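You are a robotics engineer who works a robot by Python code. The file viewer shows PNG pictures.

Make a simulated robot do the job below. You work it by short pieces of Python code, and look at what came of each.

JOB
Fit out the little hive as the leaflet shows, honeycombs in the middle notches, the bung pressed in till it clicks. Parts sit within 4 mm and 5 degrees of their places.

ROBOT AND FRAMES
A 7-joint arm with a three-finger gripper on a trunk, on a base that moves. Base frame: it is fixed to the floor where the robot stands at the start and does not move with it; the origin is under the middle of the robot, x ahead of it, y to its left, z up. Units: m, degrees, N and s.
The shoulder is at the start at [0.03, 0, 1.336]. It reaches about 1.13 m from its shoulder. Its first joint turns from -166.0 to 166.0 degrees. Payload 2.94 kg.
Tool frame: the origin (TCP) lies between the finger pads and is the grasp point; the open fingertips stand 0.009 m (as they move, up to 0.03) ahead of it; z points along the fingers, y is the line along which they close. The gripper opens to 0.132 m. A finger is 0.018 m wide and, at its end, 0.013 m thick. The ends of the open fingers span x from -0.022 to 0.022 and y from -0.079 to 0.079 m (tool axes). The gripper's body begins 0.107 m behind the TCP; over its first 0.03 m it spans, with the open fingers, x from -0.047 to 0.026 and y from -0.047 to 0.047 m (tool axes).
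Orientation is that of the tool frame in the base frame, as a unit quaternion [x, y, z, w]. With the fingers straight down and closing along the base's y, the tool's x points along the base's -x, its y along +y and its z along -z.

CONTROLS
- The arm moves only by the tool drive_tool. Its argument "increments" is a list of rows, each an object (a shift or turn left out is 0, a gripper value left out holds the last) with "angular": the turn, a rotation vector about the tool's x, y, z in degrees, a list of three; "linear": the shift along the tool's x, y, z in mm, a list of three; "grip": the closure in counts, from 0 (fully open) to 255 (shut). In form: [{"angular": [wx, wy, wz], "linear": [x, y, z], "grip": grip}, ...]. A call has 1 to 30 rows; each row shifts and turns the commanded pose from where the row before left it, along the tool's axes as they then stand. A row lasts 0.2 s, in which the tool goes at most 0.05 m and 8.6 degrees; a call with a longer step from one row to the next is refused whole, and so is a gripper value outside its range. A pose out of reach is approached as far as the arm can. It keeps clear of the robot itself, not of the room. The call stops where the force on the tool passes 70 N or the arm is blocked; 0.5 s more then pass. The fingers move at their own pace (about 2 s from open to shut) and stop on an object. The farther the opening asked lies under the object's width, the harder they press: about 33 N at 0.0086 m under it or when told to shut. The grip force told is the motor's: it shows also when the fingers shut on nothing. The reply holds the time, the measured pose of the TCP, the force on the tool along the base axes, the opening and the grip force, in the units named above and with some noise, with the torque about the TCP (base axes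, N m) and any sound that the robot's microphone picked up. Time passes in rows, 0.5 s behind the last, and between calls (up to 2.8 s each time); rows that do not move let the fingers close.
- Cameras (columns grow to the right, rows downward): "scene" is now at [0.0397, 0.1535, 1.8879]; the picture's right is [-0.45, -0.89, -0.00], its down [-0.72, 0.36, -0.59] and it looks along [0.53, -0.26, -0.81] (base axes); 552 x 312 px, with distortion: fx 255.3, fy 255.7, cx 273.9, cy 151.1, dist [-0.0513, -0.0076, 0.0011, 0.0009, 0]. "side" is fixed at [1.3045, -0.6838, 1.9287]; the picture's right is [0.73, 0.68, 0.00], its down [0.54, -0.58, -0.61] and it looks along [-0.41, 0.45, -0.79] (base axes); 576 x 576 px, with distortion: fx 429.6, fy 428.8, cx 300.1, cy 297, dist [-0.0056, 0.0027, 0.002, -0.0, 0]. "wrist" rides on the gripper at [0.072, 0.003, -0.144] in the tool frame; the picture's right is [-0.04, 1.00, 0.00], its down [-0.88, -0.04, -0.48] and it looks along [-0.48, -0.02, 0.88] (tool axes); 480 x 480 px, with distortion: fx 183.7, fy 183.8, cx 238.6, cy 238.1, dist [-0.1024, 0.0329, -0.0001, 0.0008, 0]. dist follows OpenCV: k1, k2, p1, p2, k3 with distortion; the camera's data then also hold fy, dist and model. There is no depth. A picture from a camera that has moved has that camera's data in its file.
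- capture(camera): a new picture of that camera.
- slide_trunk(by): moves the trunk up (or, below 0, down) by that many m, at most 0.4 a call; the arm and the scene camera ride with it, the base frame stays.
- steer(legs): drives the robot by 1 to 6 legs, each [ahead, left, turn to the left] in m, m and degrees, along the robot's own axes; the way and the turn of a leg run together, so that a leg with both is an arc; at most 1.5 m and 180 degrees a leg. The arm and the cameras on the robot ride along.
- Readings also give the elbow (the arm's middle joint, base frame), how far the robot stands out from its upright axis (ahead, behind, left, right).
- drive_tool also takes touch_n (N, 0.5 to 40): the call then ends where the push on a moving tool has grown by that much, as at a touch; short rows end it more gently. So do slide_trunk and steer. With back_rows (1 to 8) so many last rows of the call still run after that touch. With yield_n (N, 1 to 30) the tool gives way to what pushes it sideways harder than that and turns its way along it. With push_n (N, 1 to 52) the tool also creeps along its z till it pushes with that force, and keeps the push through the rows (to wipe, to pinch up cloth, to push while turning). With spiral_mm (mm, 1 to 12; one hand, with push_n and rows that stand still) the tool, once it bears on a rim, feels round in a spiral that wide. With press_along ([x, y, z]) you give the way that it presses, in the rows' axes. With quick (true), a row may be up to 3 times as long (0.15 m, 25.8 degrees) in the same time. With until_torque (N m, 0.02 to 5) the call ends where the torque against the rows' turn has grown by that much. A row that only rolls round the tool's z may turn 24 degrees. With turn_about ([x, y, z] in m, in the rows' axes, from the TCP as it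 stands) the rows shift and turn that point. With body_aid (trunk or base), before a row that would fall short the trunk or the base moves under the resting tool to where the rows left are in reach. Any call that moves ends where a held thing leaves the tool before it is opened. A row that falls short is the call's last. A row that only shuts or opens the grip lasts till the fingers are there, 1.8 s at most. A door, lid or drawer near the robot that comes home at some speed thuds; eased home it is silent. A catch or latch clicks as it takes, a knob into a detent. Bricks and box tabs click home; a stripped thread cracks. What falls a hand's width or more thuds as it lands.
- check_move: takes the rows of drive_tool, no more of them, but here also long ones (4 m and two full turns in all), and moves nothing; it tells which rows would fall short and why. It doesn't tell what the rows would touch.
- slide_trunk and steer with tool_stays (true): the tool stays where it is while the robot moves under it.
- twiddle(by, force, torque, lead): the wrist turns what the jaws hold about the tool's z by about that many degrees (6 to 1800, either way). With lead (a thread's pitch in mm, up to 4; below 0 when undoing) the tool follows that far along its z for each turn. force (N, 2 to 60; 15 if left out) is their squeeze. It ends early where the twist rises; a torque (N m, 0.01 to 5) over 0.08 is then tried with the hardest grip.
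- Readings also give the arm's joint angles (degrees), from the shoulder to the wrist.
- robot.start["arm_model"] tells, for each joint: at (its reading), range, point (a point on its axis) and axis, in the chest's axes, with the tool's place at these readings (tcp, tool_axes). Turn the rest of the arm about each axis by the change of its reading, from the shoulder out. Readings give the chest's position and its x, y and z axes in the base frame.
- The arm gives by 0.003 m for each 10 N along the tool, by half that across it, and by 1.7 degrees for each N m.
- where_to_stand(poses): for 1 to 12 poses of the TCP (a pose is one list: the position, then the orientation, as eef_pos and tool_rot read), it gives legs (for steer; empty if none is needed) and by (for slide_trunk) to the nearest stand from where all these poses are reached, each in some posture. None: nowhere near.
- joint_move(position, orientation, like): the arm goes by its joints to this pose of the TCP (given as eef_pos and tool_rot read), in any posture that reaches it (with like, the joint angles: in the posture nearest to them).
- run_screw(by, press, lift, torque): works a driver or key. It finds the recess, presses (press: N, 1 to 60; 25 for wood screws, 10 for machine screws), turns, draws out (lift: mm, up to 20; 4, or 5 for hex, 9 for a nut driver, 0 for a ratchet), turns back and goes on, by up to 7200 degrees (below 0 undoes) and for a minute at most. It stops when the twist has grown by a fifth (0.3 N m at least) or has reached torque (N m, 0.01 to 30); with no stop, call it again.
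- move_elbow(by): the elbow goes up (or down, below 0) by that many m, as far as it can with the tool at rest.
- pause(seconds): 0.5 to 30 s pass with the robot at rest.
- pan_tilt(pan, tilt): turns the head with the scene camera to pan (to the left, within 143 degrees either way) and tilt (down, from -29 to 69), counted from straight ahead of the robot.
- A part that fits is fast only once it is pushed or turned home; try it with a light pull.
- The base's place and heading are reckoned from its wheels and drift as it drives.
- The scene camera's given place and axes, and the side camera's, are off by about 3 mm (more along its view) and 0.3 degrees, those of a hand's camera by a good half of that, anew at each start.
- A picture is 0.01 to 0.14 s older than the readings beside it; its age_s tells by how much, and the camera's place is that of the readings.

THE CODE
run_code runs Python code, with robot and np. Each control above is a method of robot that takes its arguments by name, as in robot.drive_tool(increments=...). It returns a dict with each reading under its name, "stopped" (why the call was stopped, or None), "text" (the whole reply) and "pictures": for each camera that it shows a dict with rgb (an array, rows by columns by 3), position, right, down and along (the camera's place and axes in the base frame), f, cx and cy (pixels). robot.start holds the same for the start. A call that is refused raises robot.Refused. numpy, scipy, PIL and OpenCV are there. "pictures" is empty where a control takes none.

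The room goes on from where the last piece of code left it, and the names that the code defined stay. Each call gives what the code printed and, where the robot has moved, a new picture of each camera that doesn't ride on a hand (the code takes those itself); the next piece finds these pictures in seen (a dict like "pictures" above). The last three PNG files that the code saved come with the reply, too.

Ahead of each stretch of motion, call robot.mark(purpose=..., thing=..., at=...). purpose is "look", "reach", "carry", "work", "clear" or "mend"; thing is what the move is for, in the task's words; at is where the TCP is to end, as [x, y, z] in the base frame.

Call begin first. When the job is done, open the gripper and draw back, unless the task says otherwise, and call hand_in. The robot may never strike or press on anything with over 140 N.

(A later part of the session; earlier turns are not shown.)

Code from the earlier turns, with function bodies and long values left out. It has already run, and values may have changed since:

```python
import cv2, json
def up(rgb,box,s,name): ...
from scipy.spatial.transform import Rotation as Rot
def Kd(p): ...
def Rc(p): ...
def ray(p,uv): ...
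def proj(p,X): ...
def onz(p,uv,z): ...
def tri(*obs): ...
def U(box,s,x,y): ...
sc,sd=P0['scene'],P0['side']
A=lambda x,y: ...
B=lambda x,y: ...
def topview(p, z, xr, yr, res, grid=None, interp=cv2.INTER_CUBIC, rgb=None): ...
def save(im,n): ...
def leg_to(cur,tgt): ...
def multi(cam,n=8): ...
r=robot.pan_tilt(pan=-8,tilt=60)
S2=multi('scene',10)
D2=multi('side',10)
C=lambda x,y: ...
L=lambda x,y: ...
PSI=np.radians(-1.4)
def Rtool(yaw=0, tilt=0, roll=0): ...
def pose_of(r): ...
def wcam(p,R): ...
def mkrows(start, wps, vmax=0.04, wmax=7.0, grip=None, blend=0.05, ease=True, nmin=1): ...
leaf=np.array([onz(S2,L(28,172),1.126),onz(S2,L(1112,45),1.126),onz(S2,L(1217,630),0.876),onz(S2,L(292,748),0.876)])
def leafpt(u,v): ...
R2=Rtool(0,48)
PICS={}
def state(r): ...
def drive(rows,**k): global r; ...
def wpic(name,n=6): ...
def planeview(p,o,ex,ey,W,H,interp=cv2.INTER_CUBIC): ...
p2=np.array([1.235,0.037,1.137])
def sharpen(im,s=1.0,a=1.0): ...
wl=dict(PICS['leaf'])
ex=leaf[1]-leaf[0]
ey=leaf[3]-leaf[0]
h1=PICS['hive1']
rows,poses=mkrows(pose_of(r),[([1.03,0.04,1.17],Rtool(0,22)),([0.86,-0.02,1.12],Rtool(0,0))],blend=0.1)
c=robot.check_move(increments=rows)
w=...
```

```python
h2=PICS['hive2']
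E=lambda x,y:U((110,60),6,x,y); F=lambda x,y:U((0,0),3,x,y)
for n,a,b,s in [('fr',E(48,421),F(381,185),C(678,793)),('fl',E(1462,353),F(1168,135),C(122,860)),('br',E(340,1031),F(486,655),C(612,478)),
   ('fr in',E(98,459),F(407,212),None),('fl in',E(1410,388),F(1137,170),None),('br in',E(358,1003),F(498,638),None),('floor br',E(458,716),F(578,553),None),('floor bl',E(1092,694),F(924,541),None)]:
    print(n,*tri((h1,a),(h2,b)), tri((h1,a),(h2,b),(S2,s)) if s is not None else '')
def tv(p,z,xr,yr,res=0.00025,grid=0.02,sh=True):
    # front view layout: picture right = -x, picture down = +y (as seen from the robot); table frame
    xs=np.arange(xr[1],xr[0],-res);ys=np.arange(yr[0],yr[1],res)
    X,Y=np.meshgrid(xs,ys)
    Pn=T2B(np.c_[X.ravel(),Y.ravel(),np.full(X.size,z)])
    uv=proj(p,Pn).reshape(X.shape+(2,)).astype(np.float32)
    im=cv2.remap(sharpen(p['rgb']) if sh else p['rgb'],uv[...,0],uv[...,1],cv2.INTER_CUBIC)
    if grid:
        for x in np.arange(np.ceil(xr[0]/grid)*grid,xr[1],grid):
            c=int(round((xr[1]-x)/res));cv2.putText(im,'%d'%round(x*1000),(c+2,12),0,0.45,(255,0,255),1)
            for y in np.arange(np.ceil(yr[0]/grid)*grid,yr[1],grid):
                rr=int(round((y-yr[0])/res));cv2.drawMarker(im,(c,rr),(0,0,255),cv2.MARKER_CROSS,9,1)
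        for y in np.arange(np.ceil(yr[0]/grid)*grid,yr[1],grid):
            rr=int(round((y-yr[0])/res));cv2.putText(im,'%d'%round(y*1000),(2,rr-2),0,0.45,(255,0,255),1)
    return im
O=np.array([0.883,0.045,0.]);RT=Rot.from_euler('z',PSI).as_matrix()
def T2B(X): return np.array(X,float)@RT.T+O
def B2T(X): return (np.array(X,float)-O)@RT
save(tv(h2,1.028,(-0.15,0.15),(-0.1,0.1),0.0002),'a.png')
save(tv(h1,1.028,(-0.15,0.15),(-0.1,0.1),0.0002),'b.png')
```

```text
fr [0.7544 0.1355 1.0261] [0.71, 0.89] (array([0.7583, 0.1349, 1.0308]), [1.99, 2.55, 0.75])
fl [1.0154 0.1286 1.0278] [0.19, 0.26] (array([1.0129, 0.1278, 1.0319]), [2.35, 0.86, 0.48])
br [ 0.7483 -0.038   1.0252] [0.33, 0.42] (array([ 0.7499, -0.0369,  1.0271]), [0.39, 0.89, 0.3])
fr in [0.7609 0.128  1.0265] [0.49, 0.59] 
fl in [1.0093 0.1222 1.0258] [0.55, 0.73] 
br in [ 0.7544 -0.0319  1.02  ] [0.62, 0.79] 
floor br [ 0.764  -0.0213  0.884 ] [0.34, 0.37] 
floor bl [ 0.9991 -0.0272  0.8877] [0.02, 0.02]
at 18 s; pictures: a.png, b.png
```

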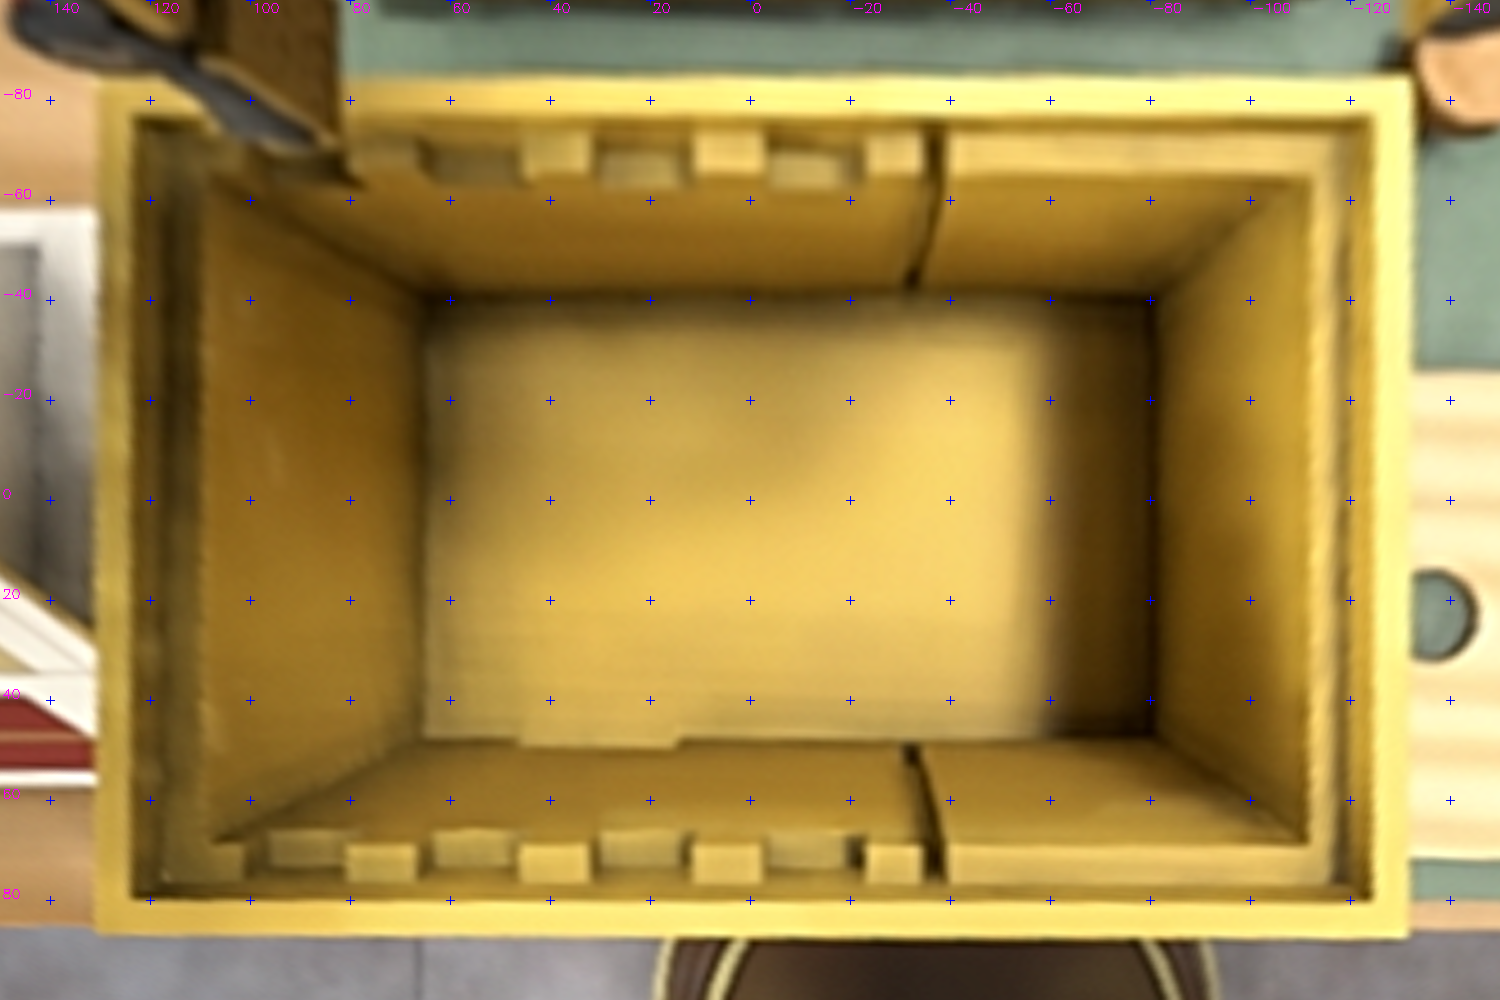

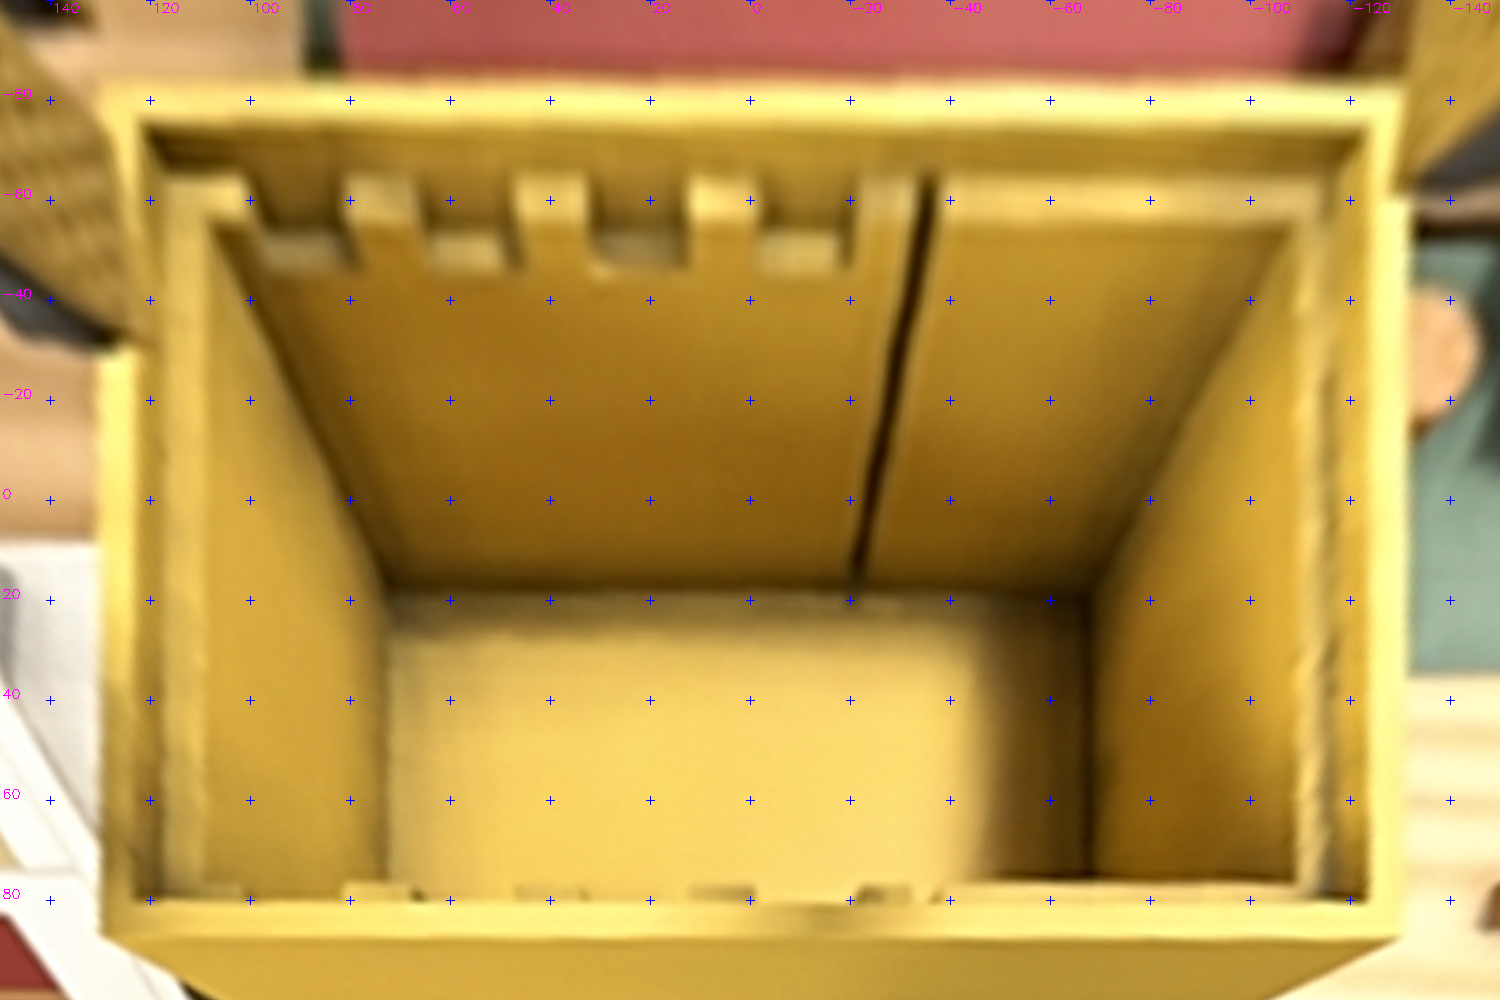

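```python
def shifted(p,d):
    q=dict(p);q['position']=np.array(p['position'])+d;return q
DS=np.array([0.0065,0.0064,-0.001])
sdr=shifted(D2,DS);scr=shifted(sc,DS)
G=lambda x,y:U((165,205),8,x,y)
def trT(*obs):
    X,e=tri(*obs);return np.round(B2T(X)*1000,1),e
for n,obs in [('grid back',[(S2,C(958,62)),(sdr,G(112,455))]),('grid front',[(S2,C(1036,262)),(sdr,G(440,247)),(h2,F(160,826))]),
  ('br1 back',[(S2,C(866,70)),(sdr,G(203,535))]),('br1 front',[(S2,C(938,279)),(sdr,G(538,318))]),
  ('br2 back',[(S2,C(789,77)),(sdr,G(285,603))]),('br2 front',[(S2,C(856,289)),(sdr,G(618,385))]),
  ('p1 back',[(S2,C(712,88)),(sdr,G(368,680))]),('p1 front',[(S2,C(772,295)),(sdr,G(702,452))]),
  ('p2 back',[(S2,C(638,95)),(sdr,G(452,755))]),('p2 front',[(S2,C(690,305)),(sdr,G(785,512)),(h2,F(440,822))]),
  ('feeder plate back',[(S2,C(941,311)),(sdr,G(574,300)),(h2,F(232,797))]),('feeder plate front',[(S2,C(974,402)),(sdr,G(697,226)),(h2,F(186,712))]),
  ('feeder c1',[(S2,C(1081,427)),(sdr,G(600,185)),(h2,F(123,689))]),('feeder c2',[(S2,C(836,455)),(sdr,G(827,355)),(h2,F(324,684))]),
  ('bung',[(S2,C(708,497)),(sdr,G(899,574))]),('knob',[(S2,C(1043,541)),(sdr,G(733,220))])]:
    print(n,*trT(*obs))
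```

```text
grid back [-395.7 -355.5 1001.4] [0.19, 0.3]
grid front [-394.4 -203.7 1003.2] [0.31, 0.8, 1.64]
br1 back [-340.2 -356.1 1001.9] [0.16, 0.25]
br1 front [-338.1 -202.4 1001. ] [0.16, 0.23]
br2 back [-293.4 -355.6 1002.9] [0.21, 0.34]
br2 front [-292.4 -203.1  998.9] [0.23, 0.33]
p1 back [-248.  -355.8  999.8] [0.26, 0.43]
p1 front [-245.  -204.3  999.8] [0.37, 0.53]
p2 back [-203.5 -356.1  999.1] [0.49, 0.82]
p2 front [-200.4 -203.6 1001.6] [0.06, 0.42, 0.7]
feeder plate back [-337.4 -184.3  998.2] [0.4, 0.29, 1.23]
feeder plate front [-336.9 -123.7  997. ] [0.18, 0.63, 1.87]
feeder c1 [-403.7 -118.3  969.7] [0.34, 0.34, 1.54]
feeder c2 [-267.6 -120.3  969.3] [0.52, 0.41, 0.57]
bung [-211.4 -141.1  903.6] [0.04, 0.05]
knob [-378.8  -72.1  932.5] [0.37, 0.47]
at 18 s; pictures: none, as the robot has not moved
```

```python
def TP(x,y,z): return T2B(np.array([x,y,z])/1000.)
def tcpT():
    p,R=pose_of(r);e=np.degrees(Rot.from_matrix(R@Rtool(0,0).T).as_rotvec())
    print('TCP in T',np.round(B2T(p)*1000,1),'rot',np.round(e,2),'open',r['grip_width'],'F',r['force'])
def go(wps,check=True,call={},**k):
    rows,poses=mkrows(pose_of(r),wps,**k)
    if check:
        c=robot.check_move(increments=[{a:b for a,b in q.items()} for q in rows])
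        if 'every row is in reach' not in c['text']:
            print(c['text']);raise RuntimeError('out of reach')
    drive(rows,**call);tcpT()
go([(TP(-395,-279.5,1075),Rtool(0,0))],grip=185)
w=wpic('grid1',8);up(w['rgb'],(0,0,480,360),3,'a.png')
```

```text
clock: 22.0 | eef_pos: [0.48, -0.2229, 1.0722] | tool_rot: [0.716, 0.698, 0.001, 0.001] | force: [0.2, -0.6, 0.2] | torque: [0.0, -0.03, 0.01] | grip_width: 0.036 | finger_force: 0.0 | joint angles: [22.6, 47.4, 27.6, 43.5, 0.2, 61.3, -22.7] | joints allow a turn about the tool's z of: [190.0, -150.0] | trunk travel left (down, up): [-0.4, 0.14] | robot x, y, heading: [0.7952, 0.5221, -91.4]
TCP in T [-396.3 -277.7 1072.2] rot [-0.   -0.16 -0.06] open 0.036 F [0.2, -0.6, 0.2]
at 22 s; pictures: scene, side, a.png
```

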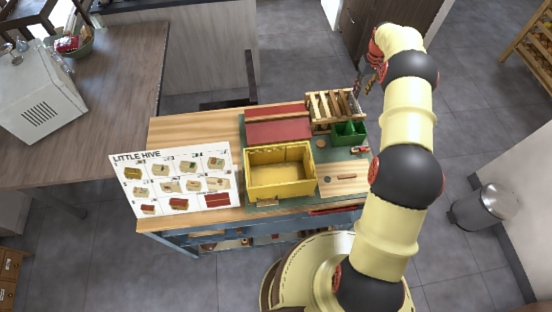

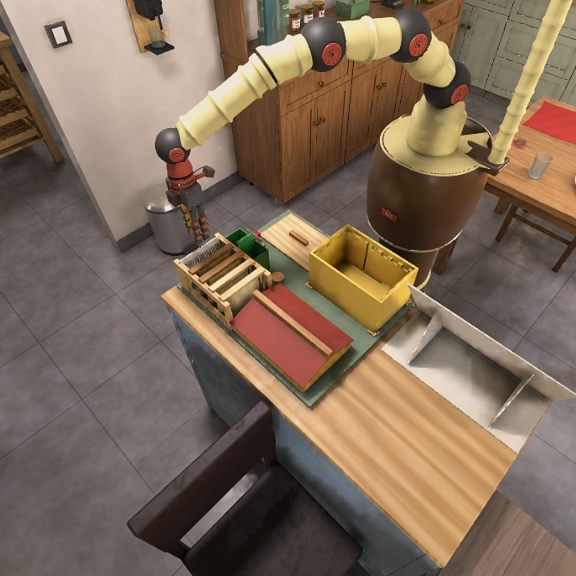

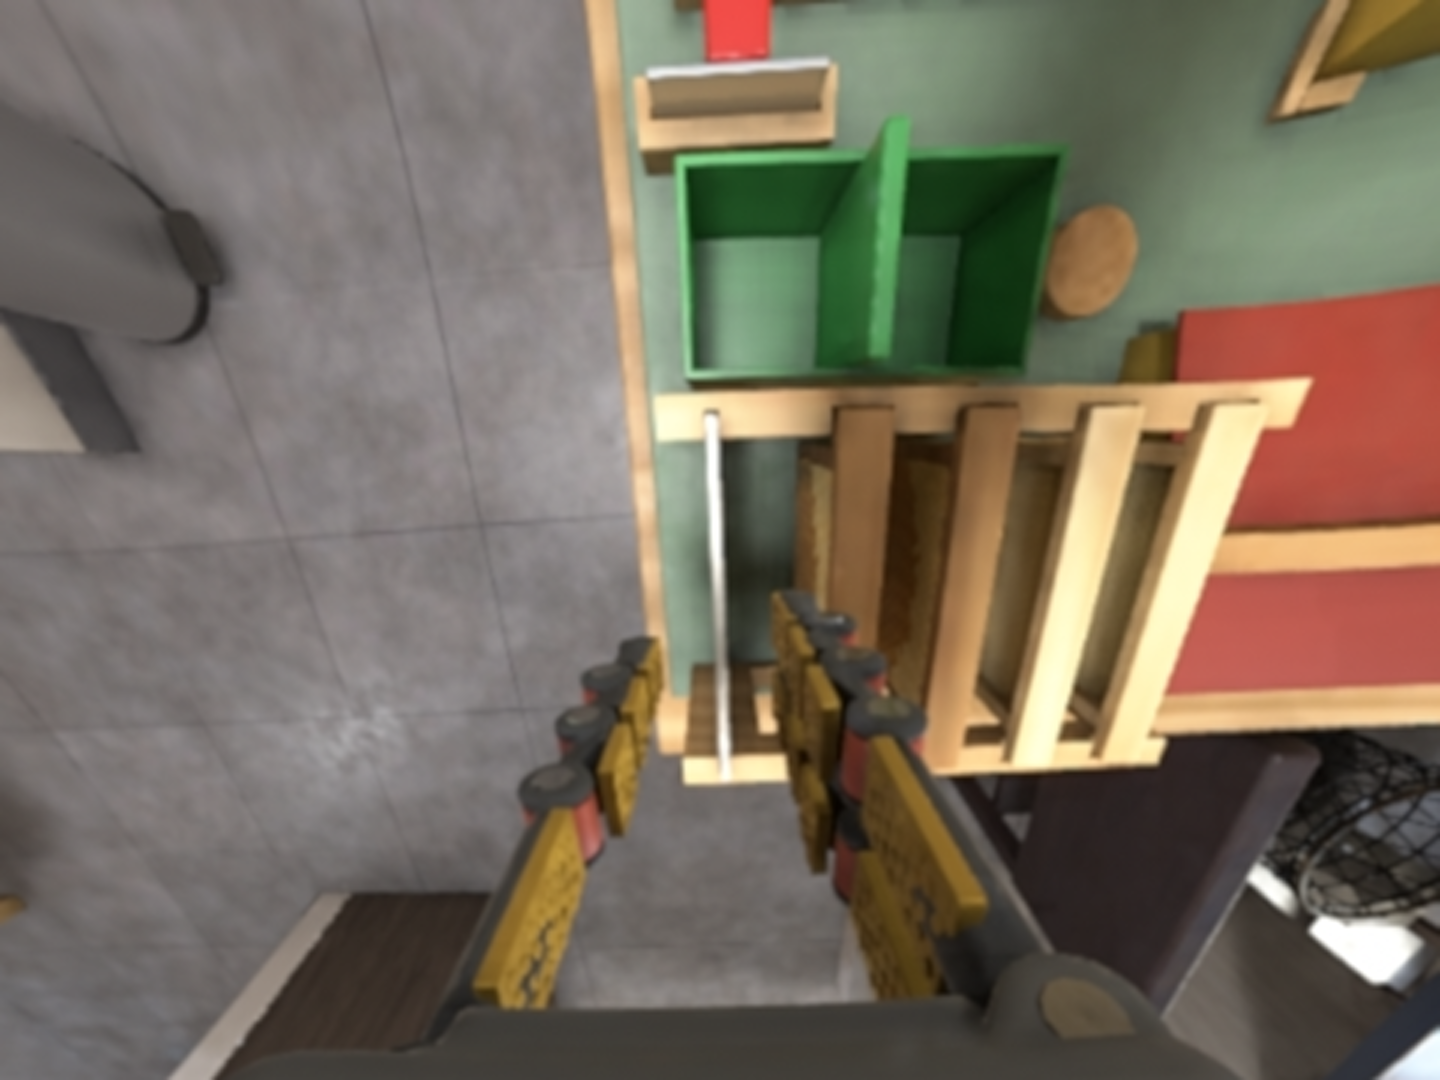

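```python
g1=PICS['grid1']
save(tv(g1,1.0005,(-0.43,-0.17),(-0.38,-0.17),0.0002),'a.png')
save(tv(g1,0.9695,(-0.43,-0.17),(-0.22,-0.04),0.0002),'b.png')
up(sharpen(g1['rgb']),(160,180,320,340),7,'c.png')
print(B2T(g1['position']))
```

```text
[-0.3933 -0.2055  1.2174]
at 22 s; pictures: a.png, b.png, c.png
```

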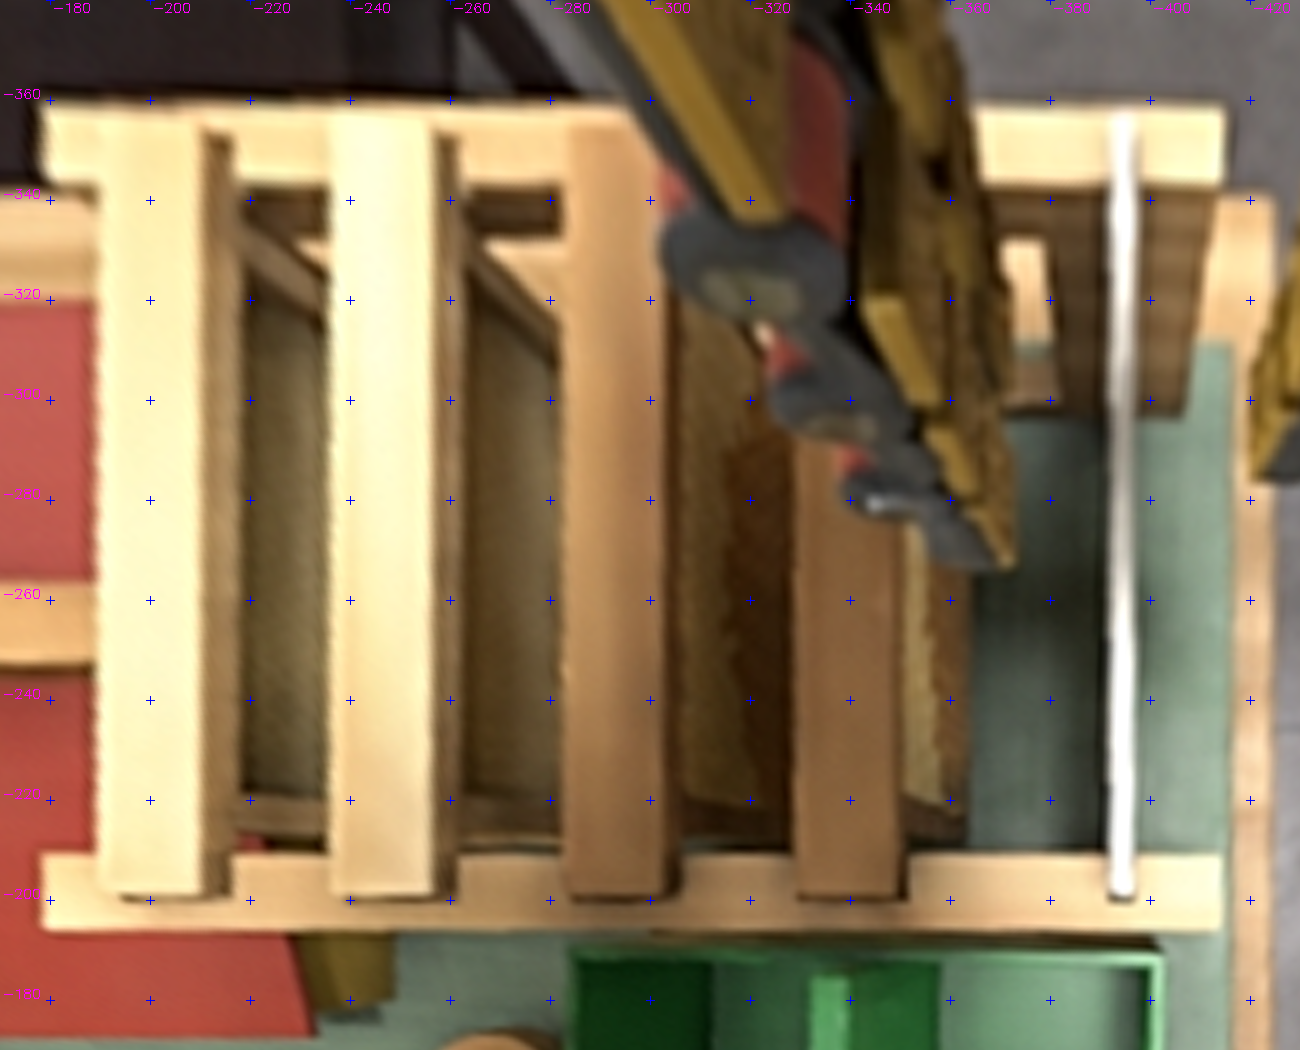

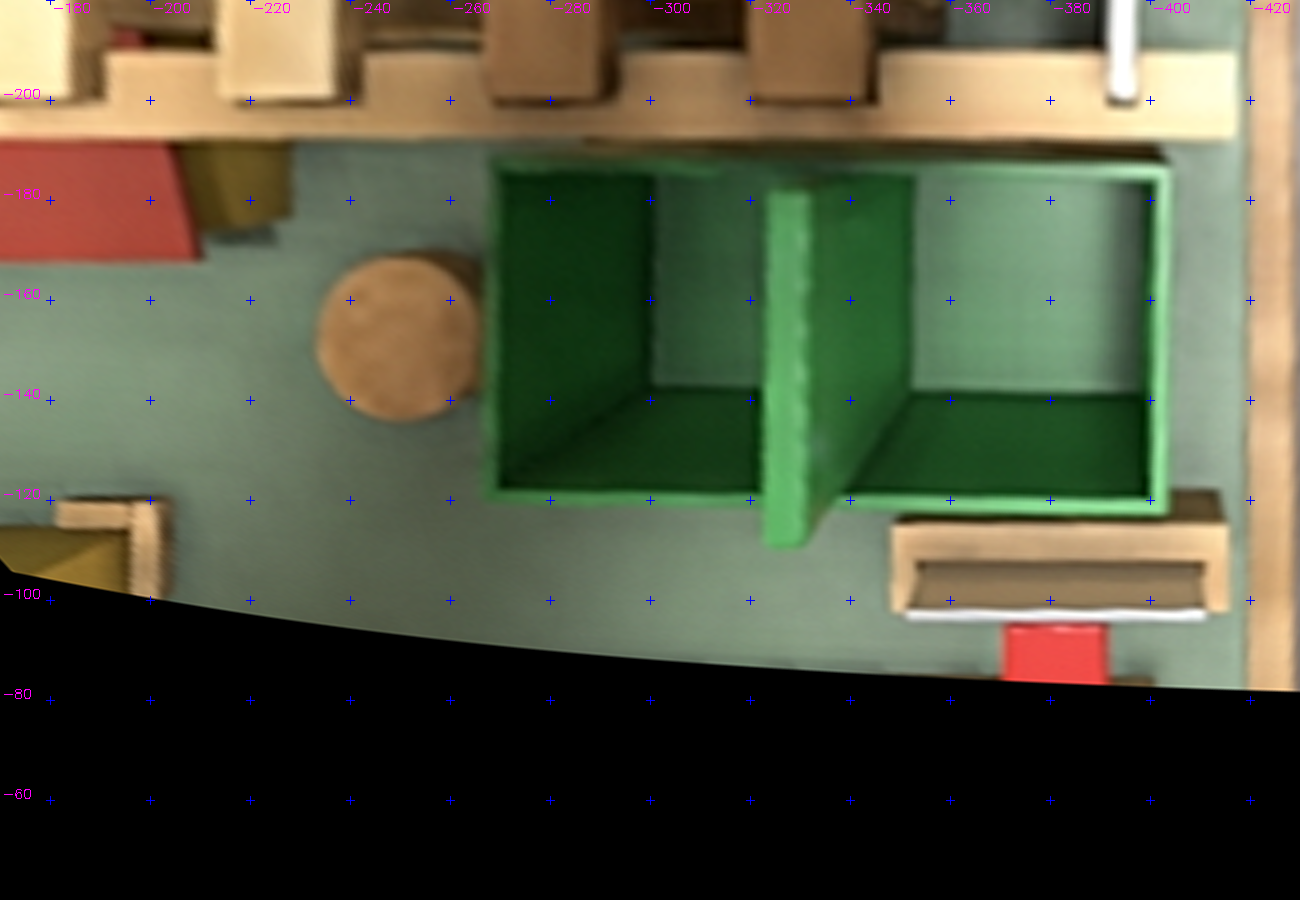

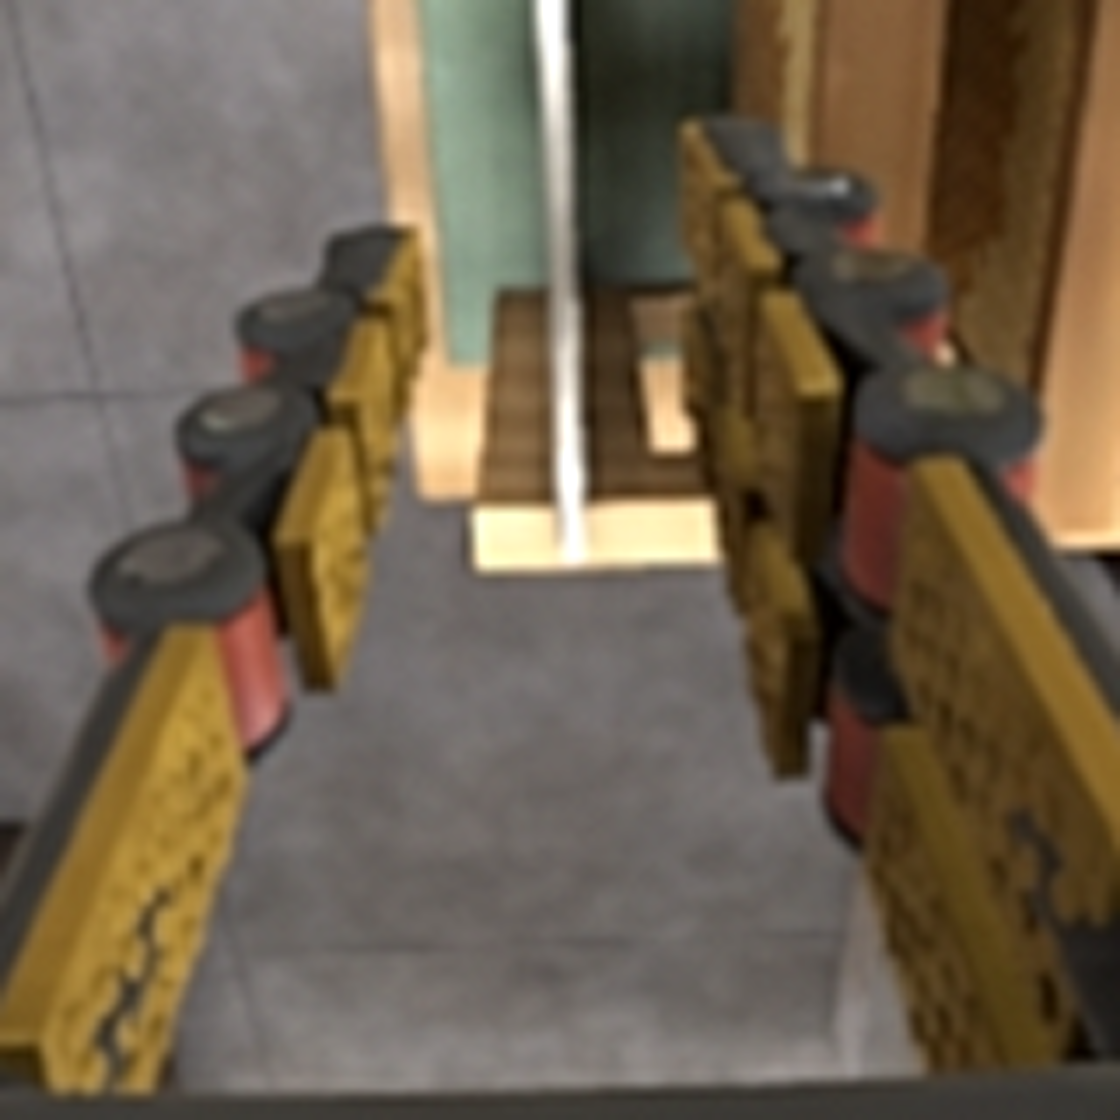

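```python
TC=wcam(np.zeros(3),np.eye(3))
def onplane(p,uv,ax,val):
    v=ray(p,uv);o=np.array(p['position']);return o+v*(val-o[ax])/v[ax]
H=lambda x,y:U((160,180),7,x,y)
print('36mm open: two-side',onplane(TC,H(683,122),0,0.022),'single',onplane(TC,H(417,228),0,0.009))
print(' by y',onplane(TC,H(683,122),1,0.018),onplane(TC,H(417,228),1,-0.018))
up(sharpen(PICS['leaf']['rgb']),(140,190,350,280),7,'a.png')
up(sharpen(D2['rgb']),(165,205,325,335),8,'c.png')
D3=multi('side',8)
up(sharpen(D3['rgb']),(150,150,270,300),8,'b.png')
```

```text
36mm open: two-side [0.022  0.0201 0.0292] single [ 0.009  -0.0175  0.027 ]
 by y [0.0286 0.018  0.0059] [ 0.0077 -0.018   0.0306]
at 22 s; pictures: a.png, c.png, b.png
```

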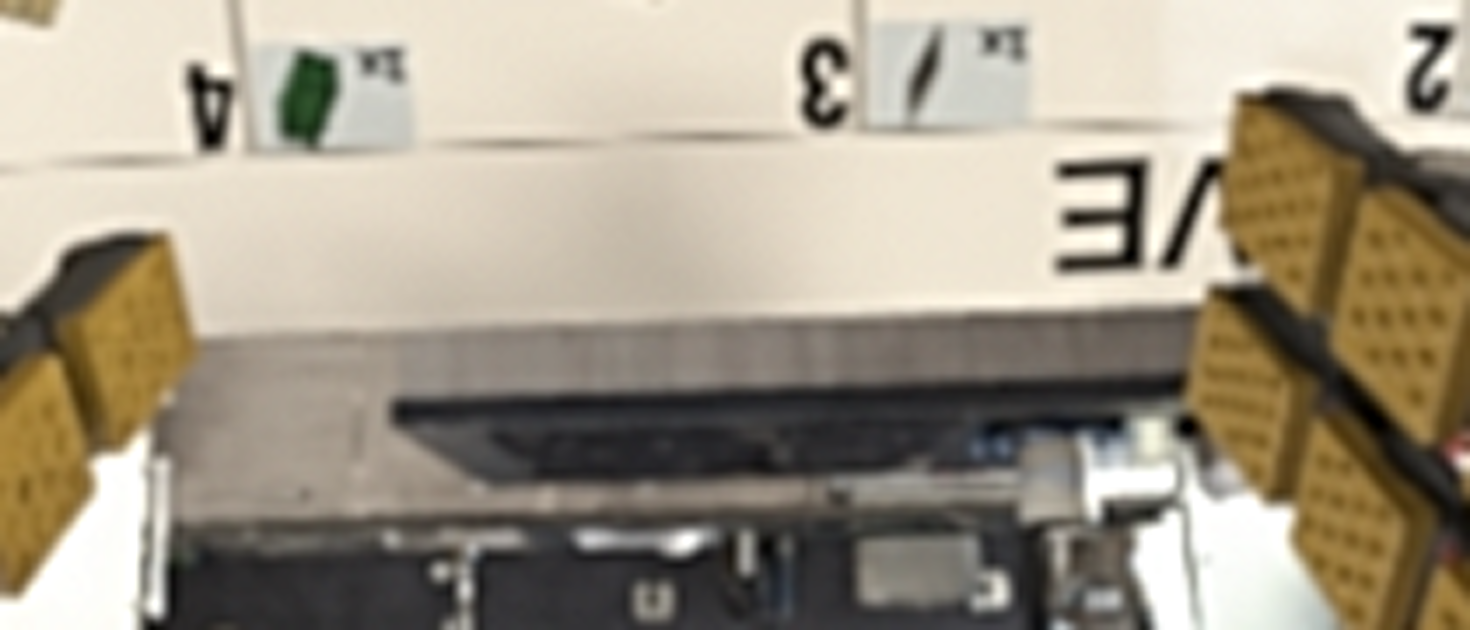

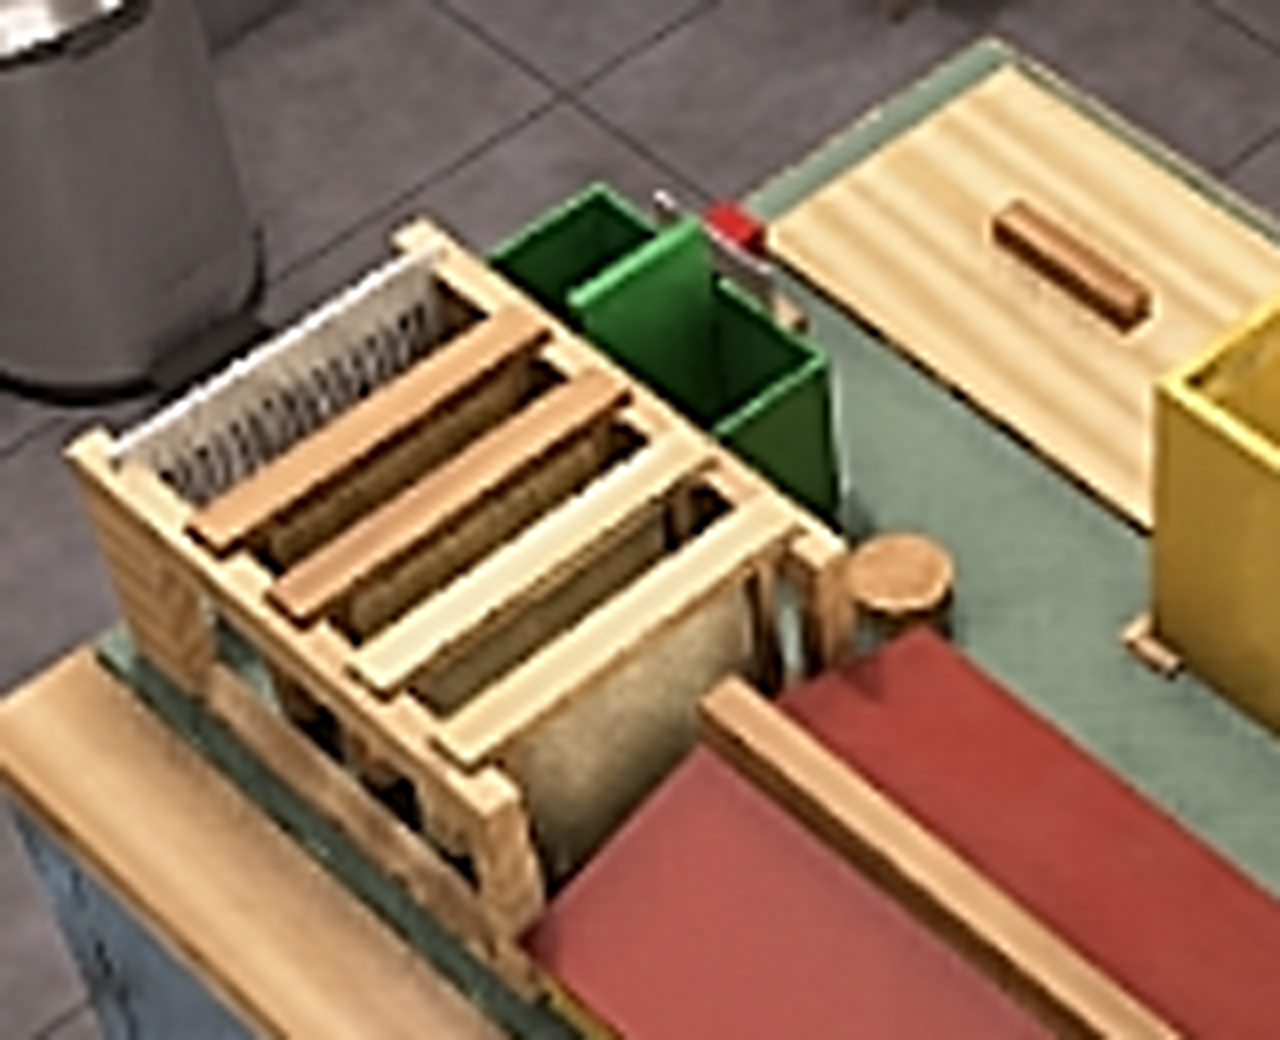

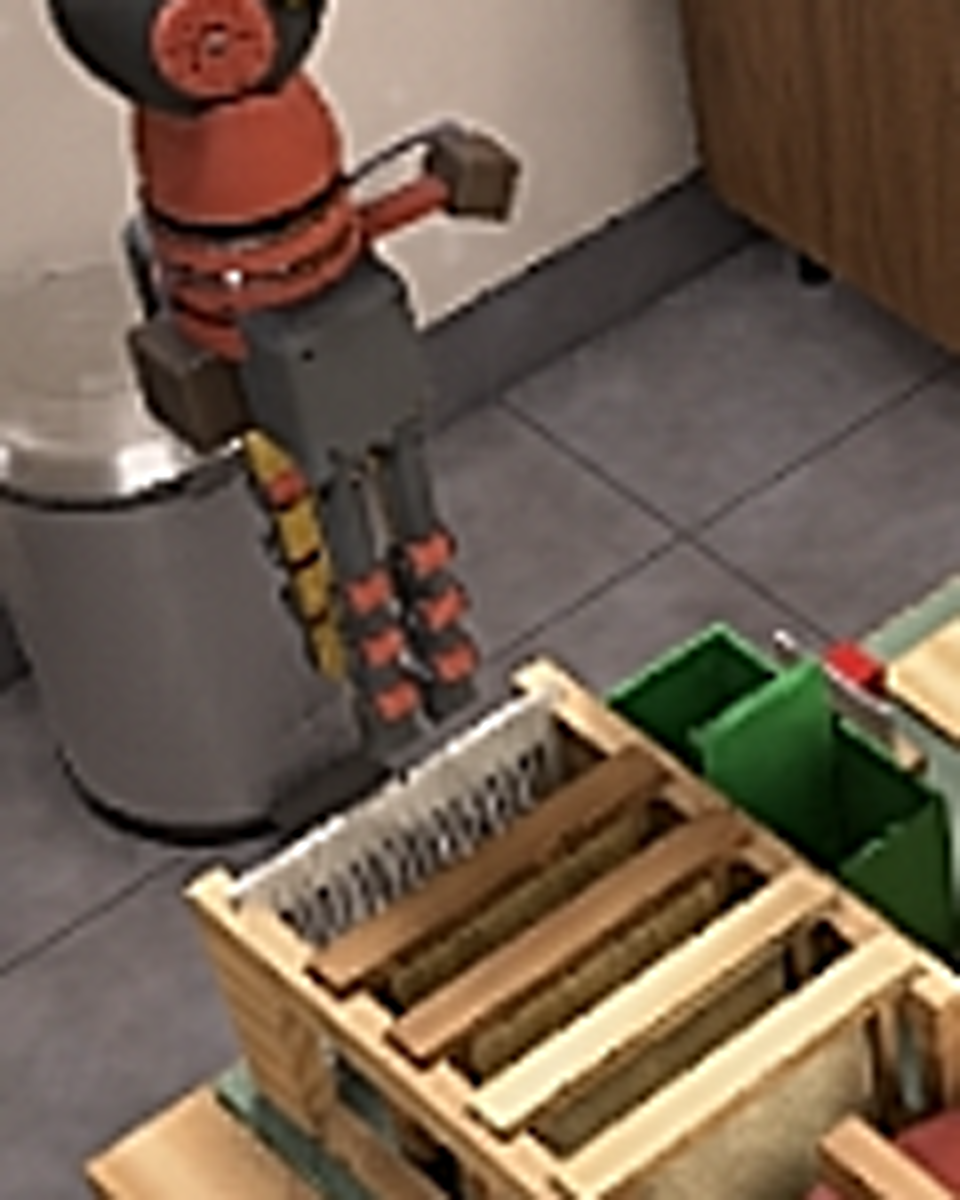

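```python
J=lambda x,y:U((140,190),7,x,y)
print('open: ',onplane(TC,J(1237,97),2,0.009),onplane(TC,J(167,237),2,0.009),onplane(TC,J(197,345),2,0.009),onplane(TC,J(1187,400),2,0.009))
robot.mark(purpose='reach',thing='grid (queen excluder) in the rack',at=[float(v) for v in TP(-395.6,-278.5,1013)])
go([(TP(-395.6,-278.5,1013),Rtool(0,0))],vmax=0.02)
w=wpic('grid2',8);up(w['rgb'],(120,60,360,360),4,'a.png')
save(tv(w,1.002,(-0.45,-0.25),(-0.38,-0.17),0.0002),'b.png')
```

```text
open:  [0.0203 0.0704 0.009 ] [ 0.0072 -0.068   0.009 ] [-0.0091 -0.0676  0.009 ] [-0.024  0.07   0.009]
clock: 24.0 | eef_pos: [0.4813, -0.2248, 1.0149] | tool_rot: [0.716, 0.699, 0.001, -0.003] | force: [-0.3, -0.1, 0.1] | torque: [0.04, 0.05, -0.02] | grip_width: 0.036 | finger_force: 0.0 | joint angles: [22.3, 52.0, 28.1, 42.0, -0.3, 57.7, -22.1] | joints allow a turn about the tool's z of: [190.0, -150.0] | trunk travel left (down, up): [-0.4, 0.14] | robot x, y, heading: [0.7952, 0.5221, -91.4]
TCP in T [-395.  -279.5 1014.9] rot [0.33 0.16 0.02] open 0.036 F [-0.3, -0.1, 0.1]
at 24 s; pictures: scene, side, a.png, b.png
```

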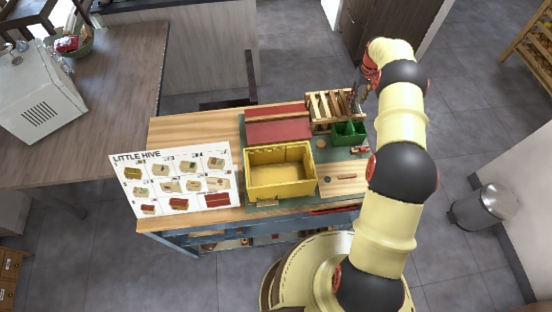

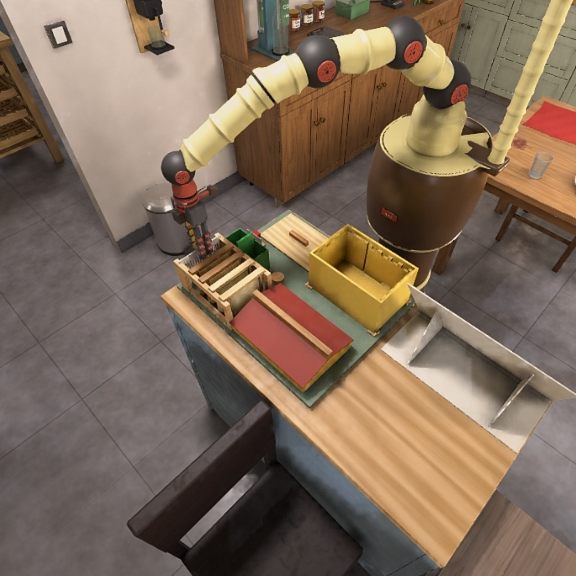

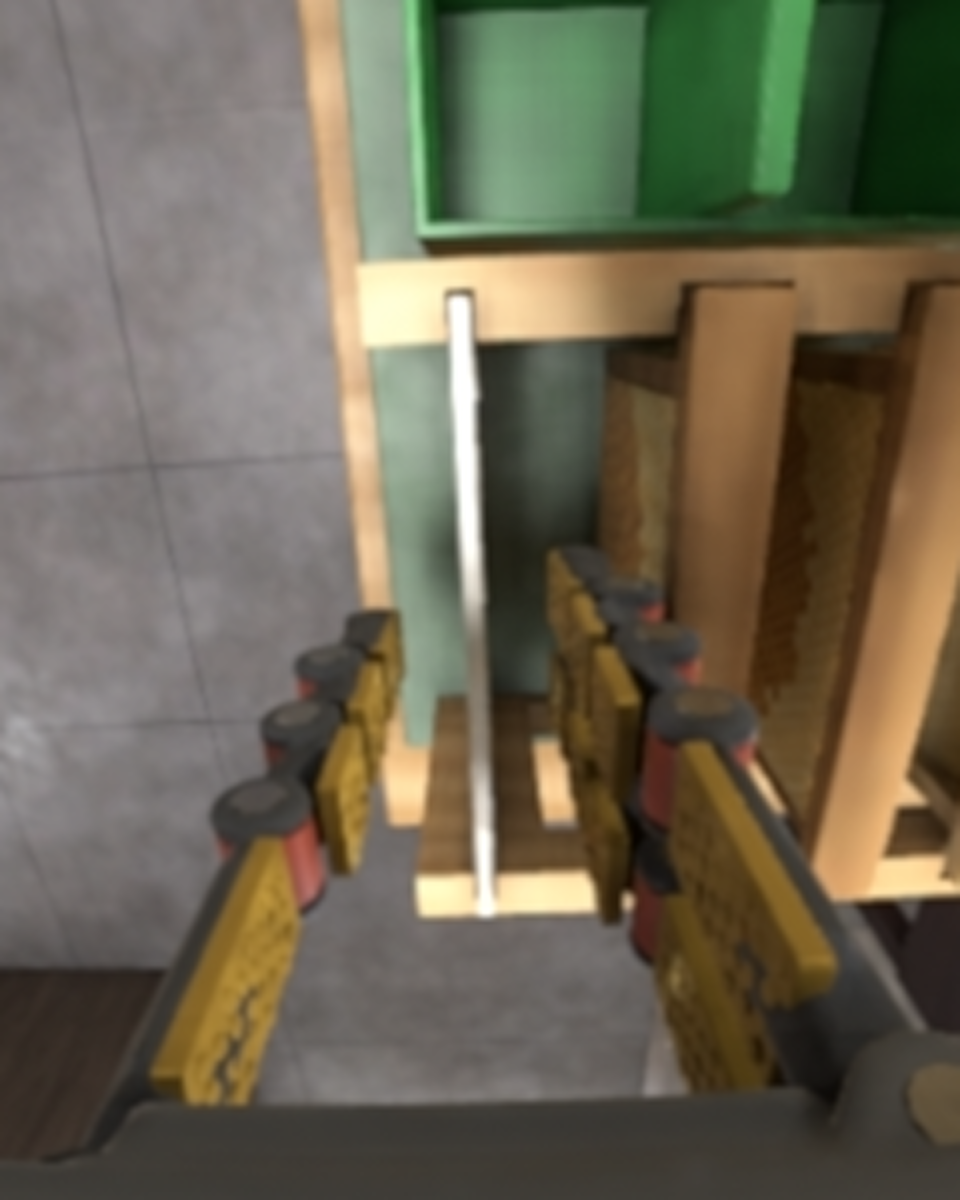

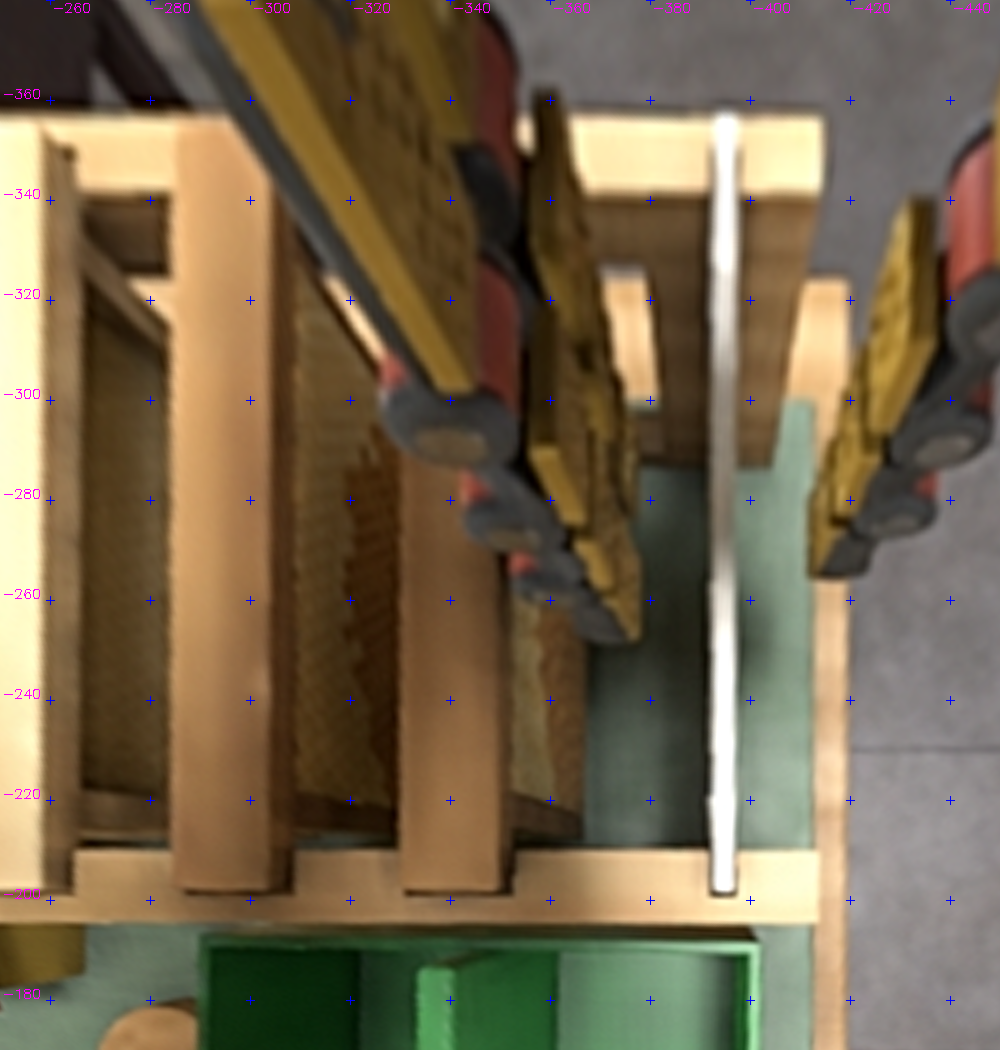

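```python
drive([{'grip':255}]);tcpT()
w=wpic('grid3',8);up(w['rgb'],(120,60,360,360),4,'a.png')
save(tv(w,1.002,(-0.45,-0.25),(-0.38,-0.17),0.0002),'b.png')
D3=multi('side',8)
up(sharpen(D3['rgb']),(150,180,270,300),8,'c.png')
```

```text
clock: 25.4 | eef_pos: [0.4812, -0.225, 1.0145] | tool_rot: [0.717, 0.698, 0.002, -0.004] | force: [0.1, 0.3, 0.9] | mean force: [0.02, 0.18, -0.16] | torque: [-0.01, 0.01, 0.01] | grip_width: 0.0042 | finger_force: 31.4 | joint angles: [22.3, 52.2, 28.0, 41.8, -0.2, 57.9, -22.1] | joints allow a turn about the tool's z of: [190.0, -150.0] | trunk travel left (down, up): [-0.4, 0.14] | robot x, y, heading: [0.7952, 0.5221, -91.4]
TCP in T [-395.1 -279.7 1014.5] rot [ 0.49  0.16 -0.14] open 0.0042 F [0.1, 0.3, 0.9]
at 25 s; pictures: scene, side, a.png, b.png, c.png
```

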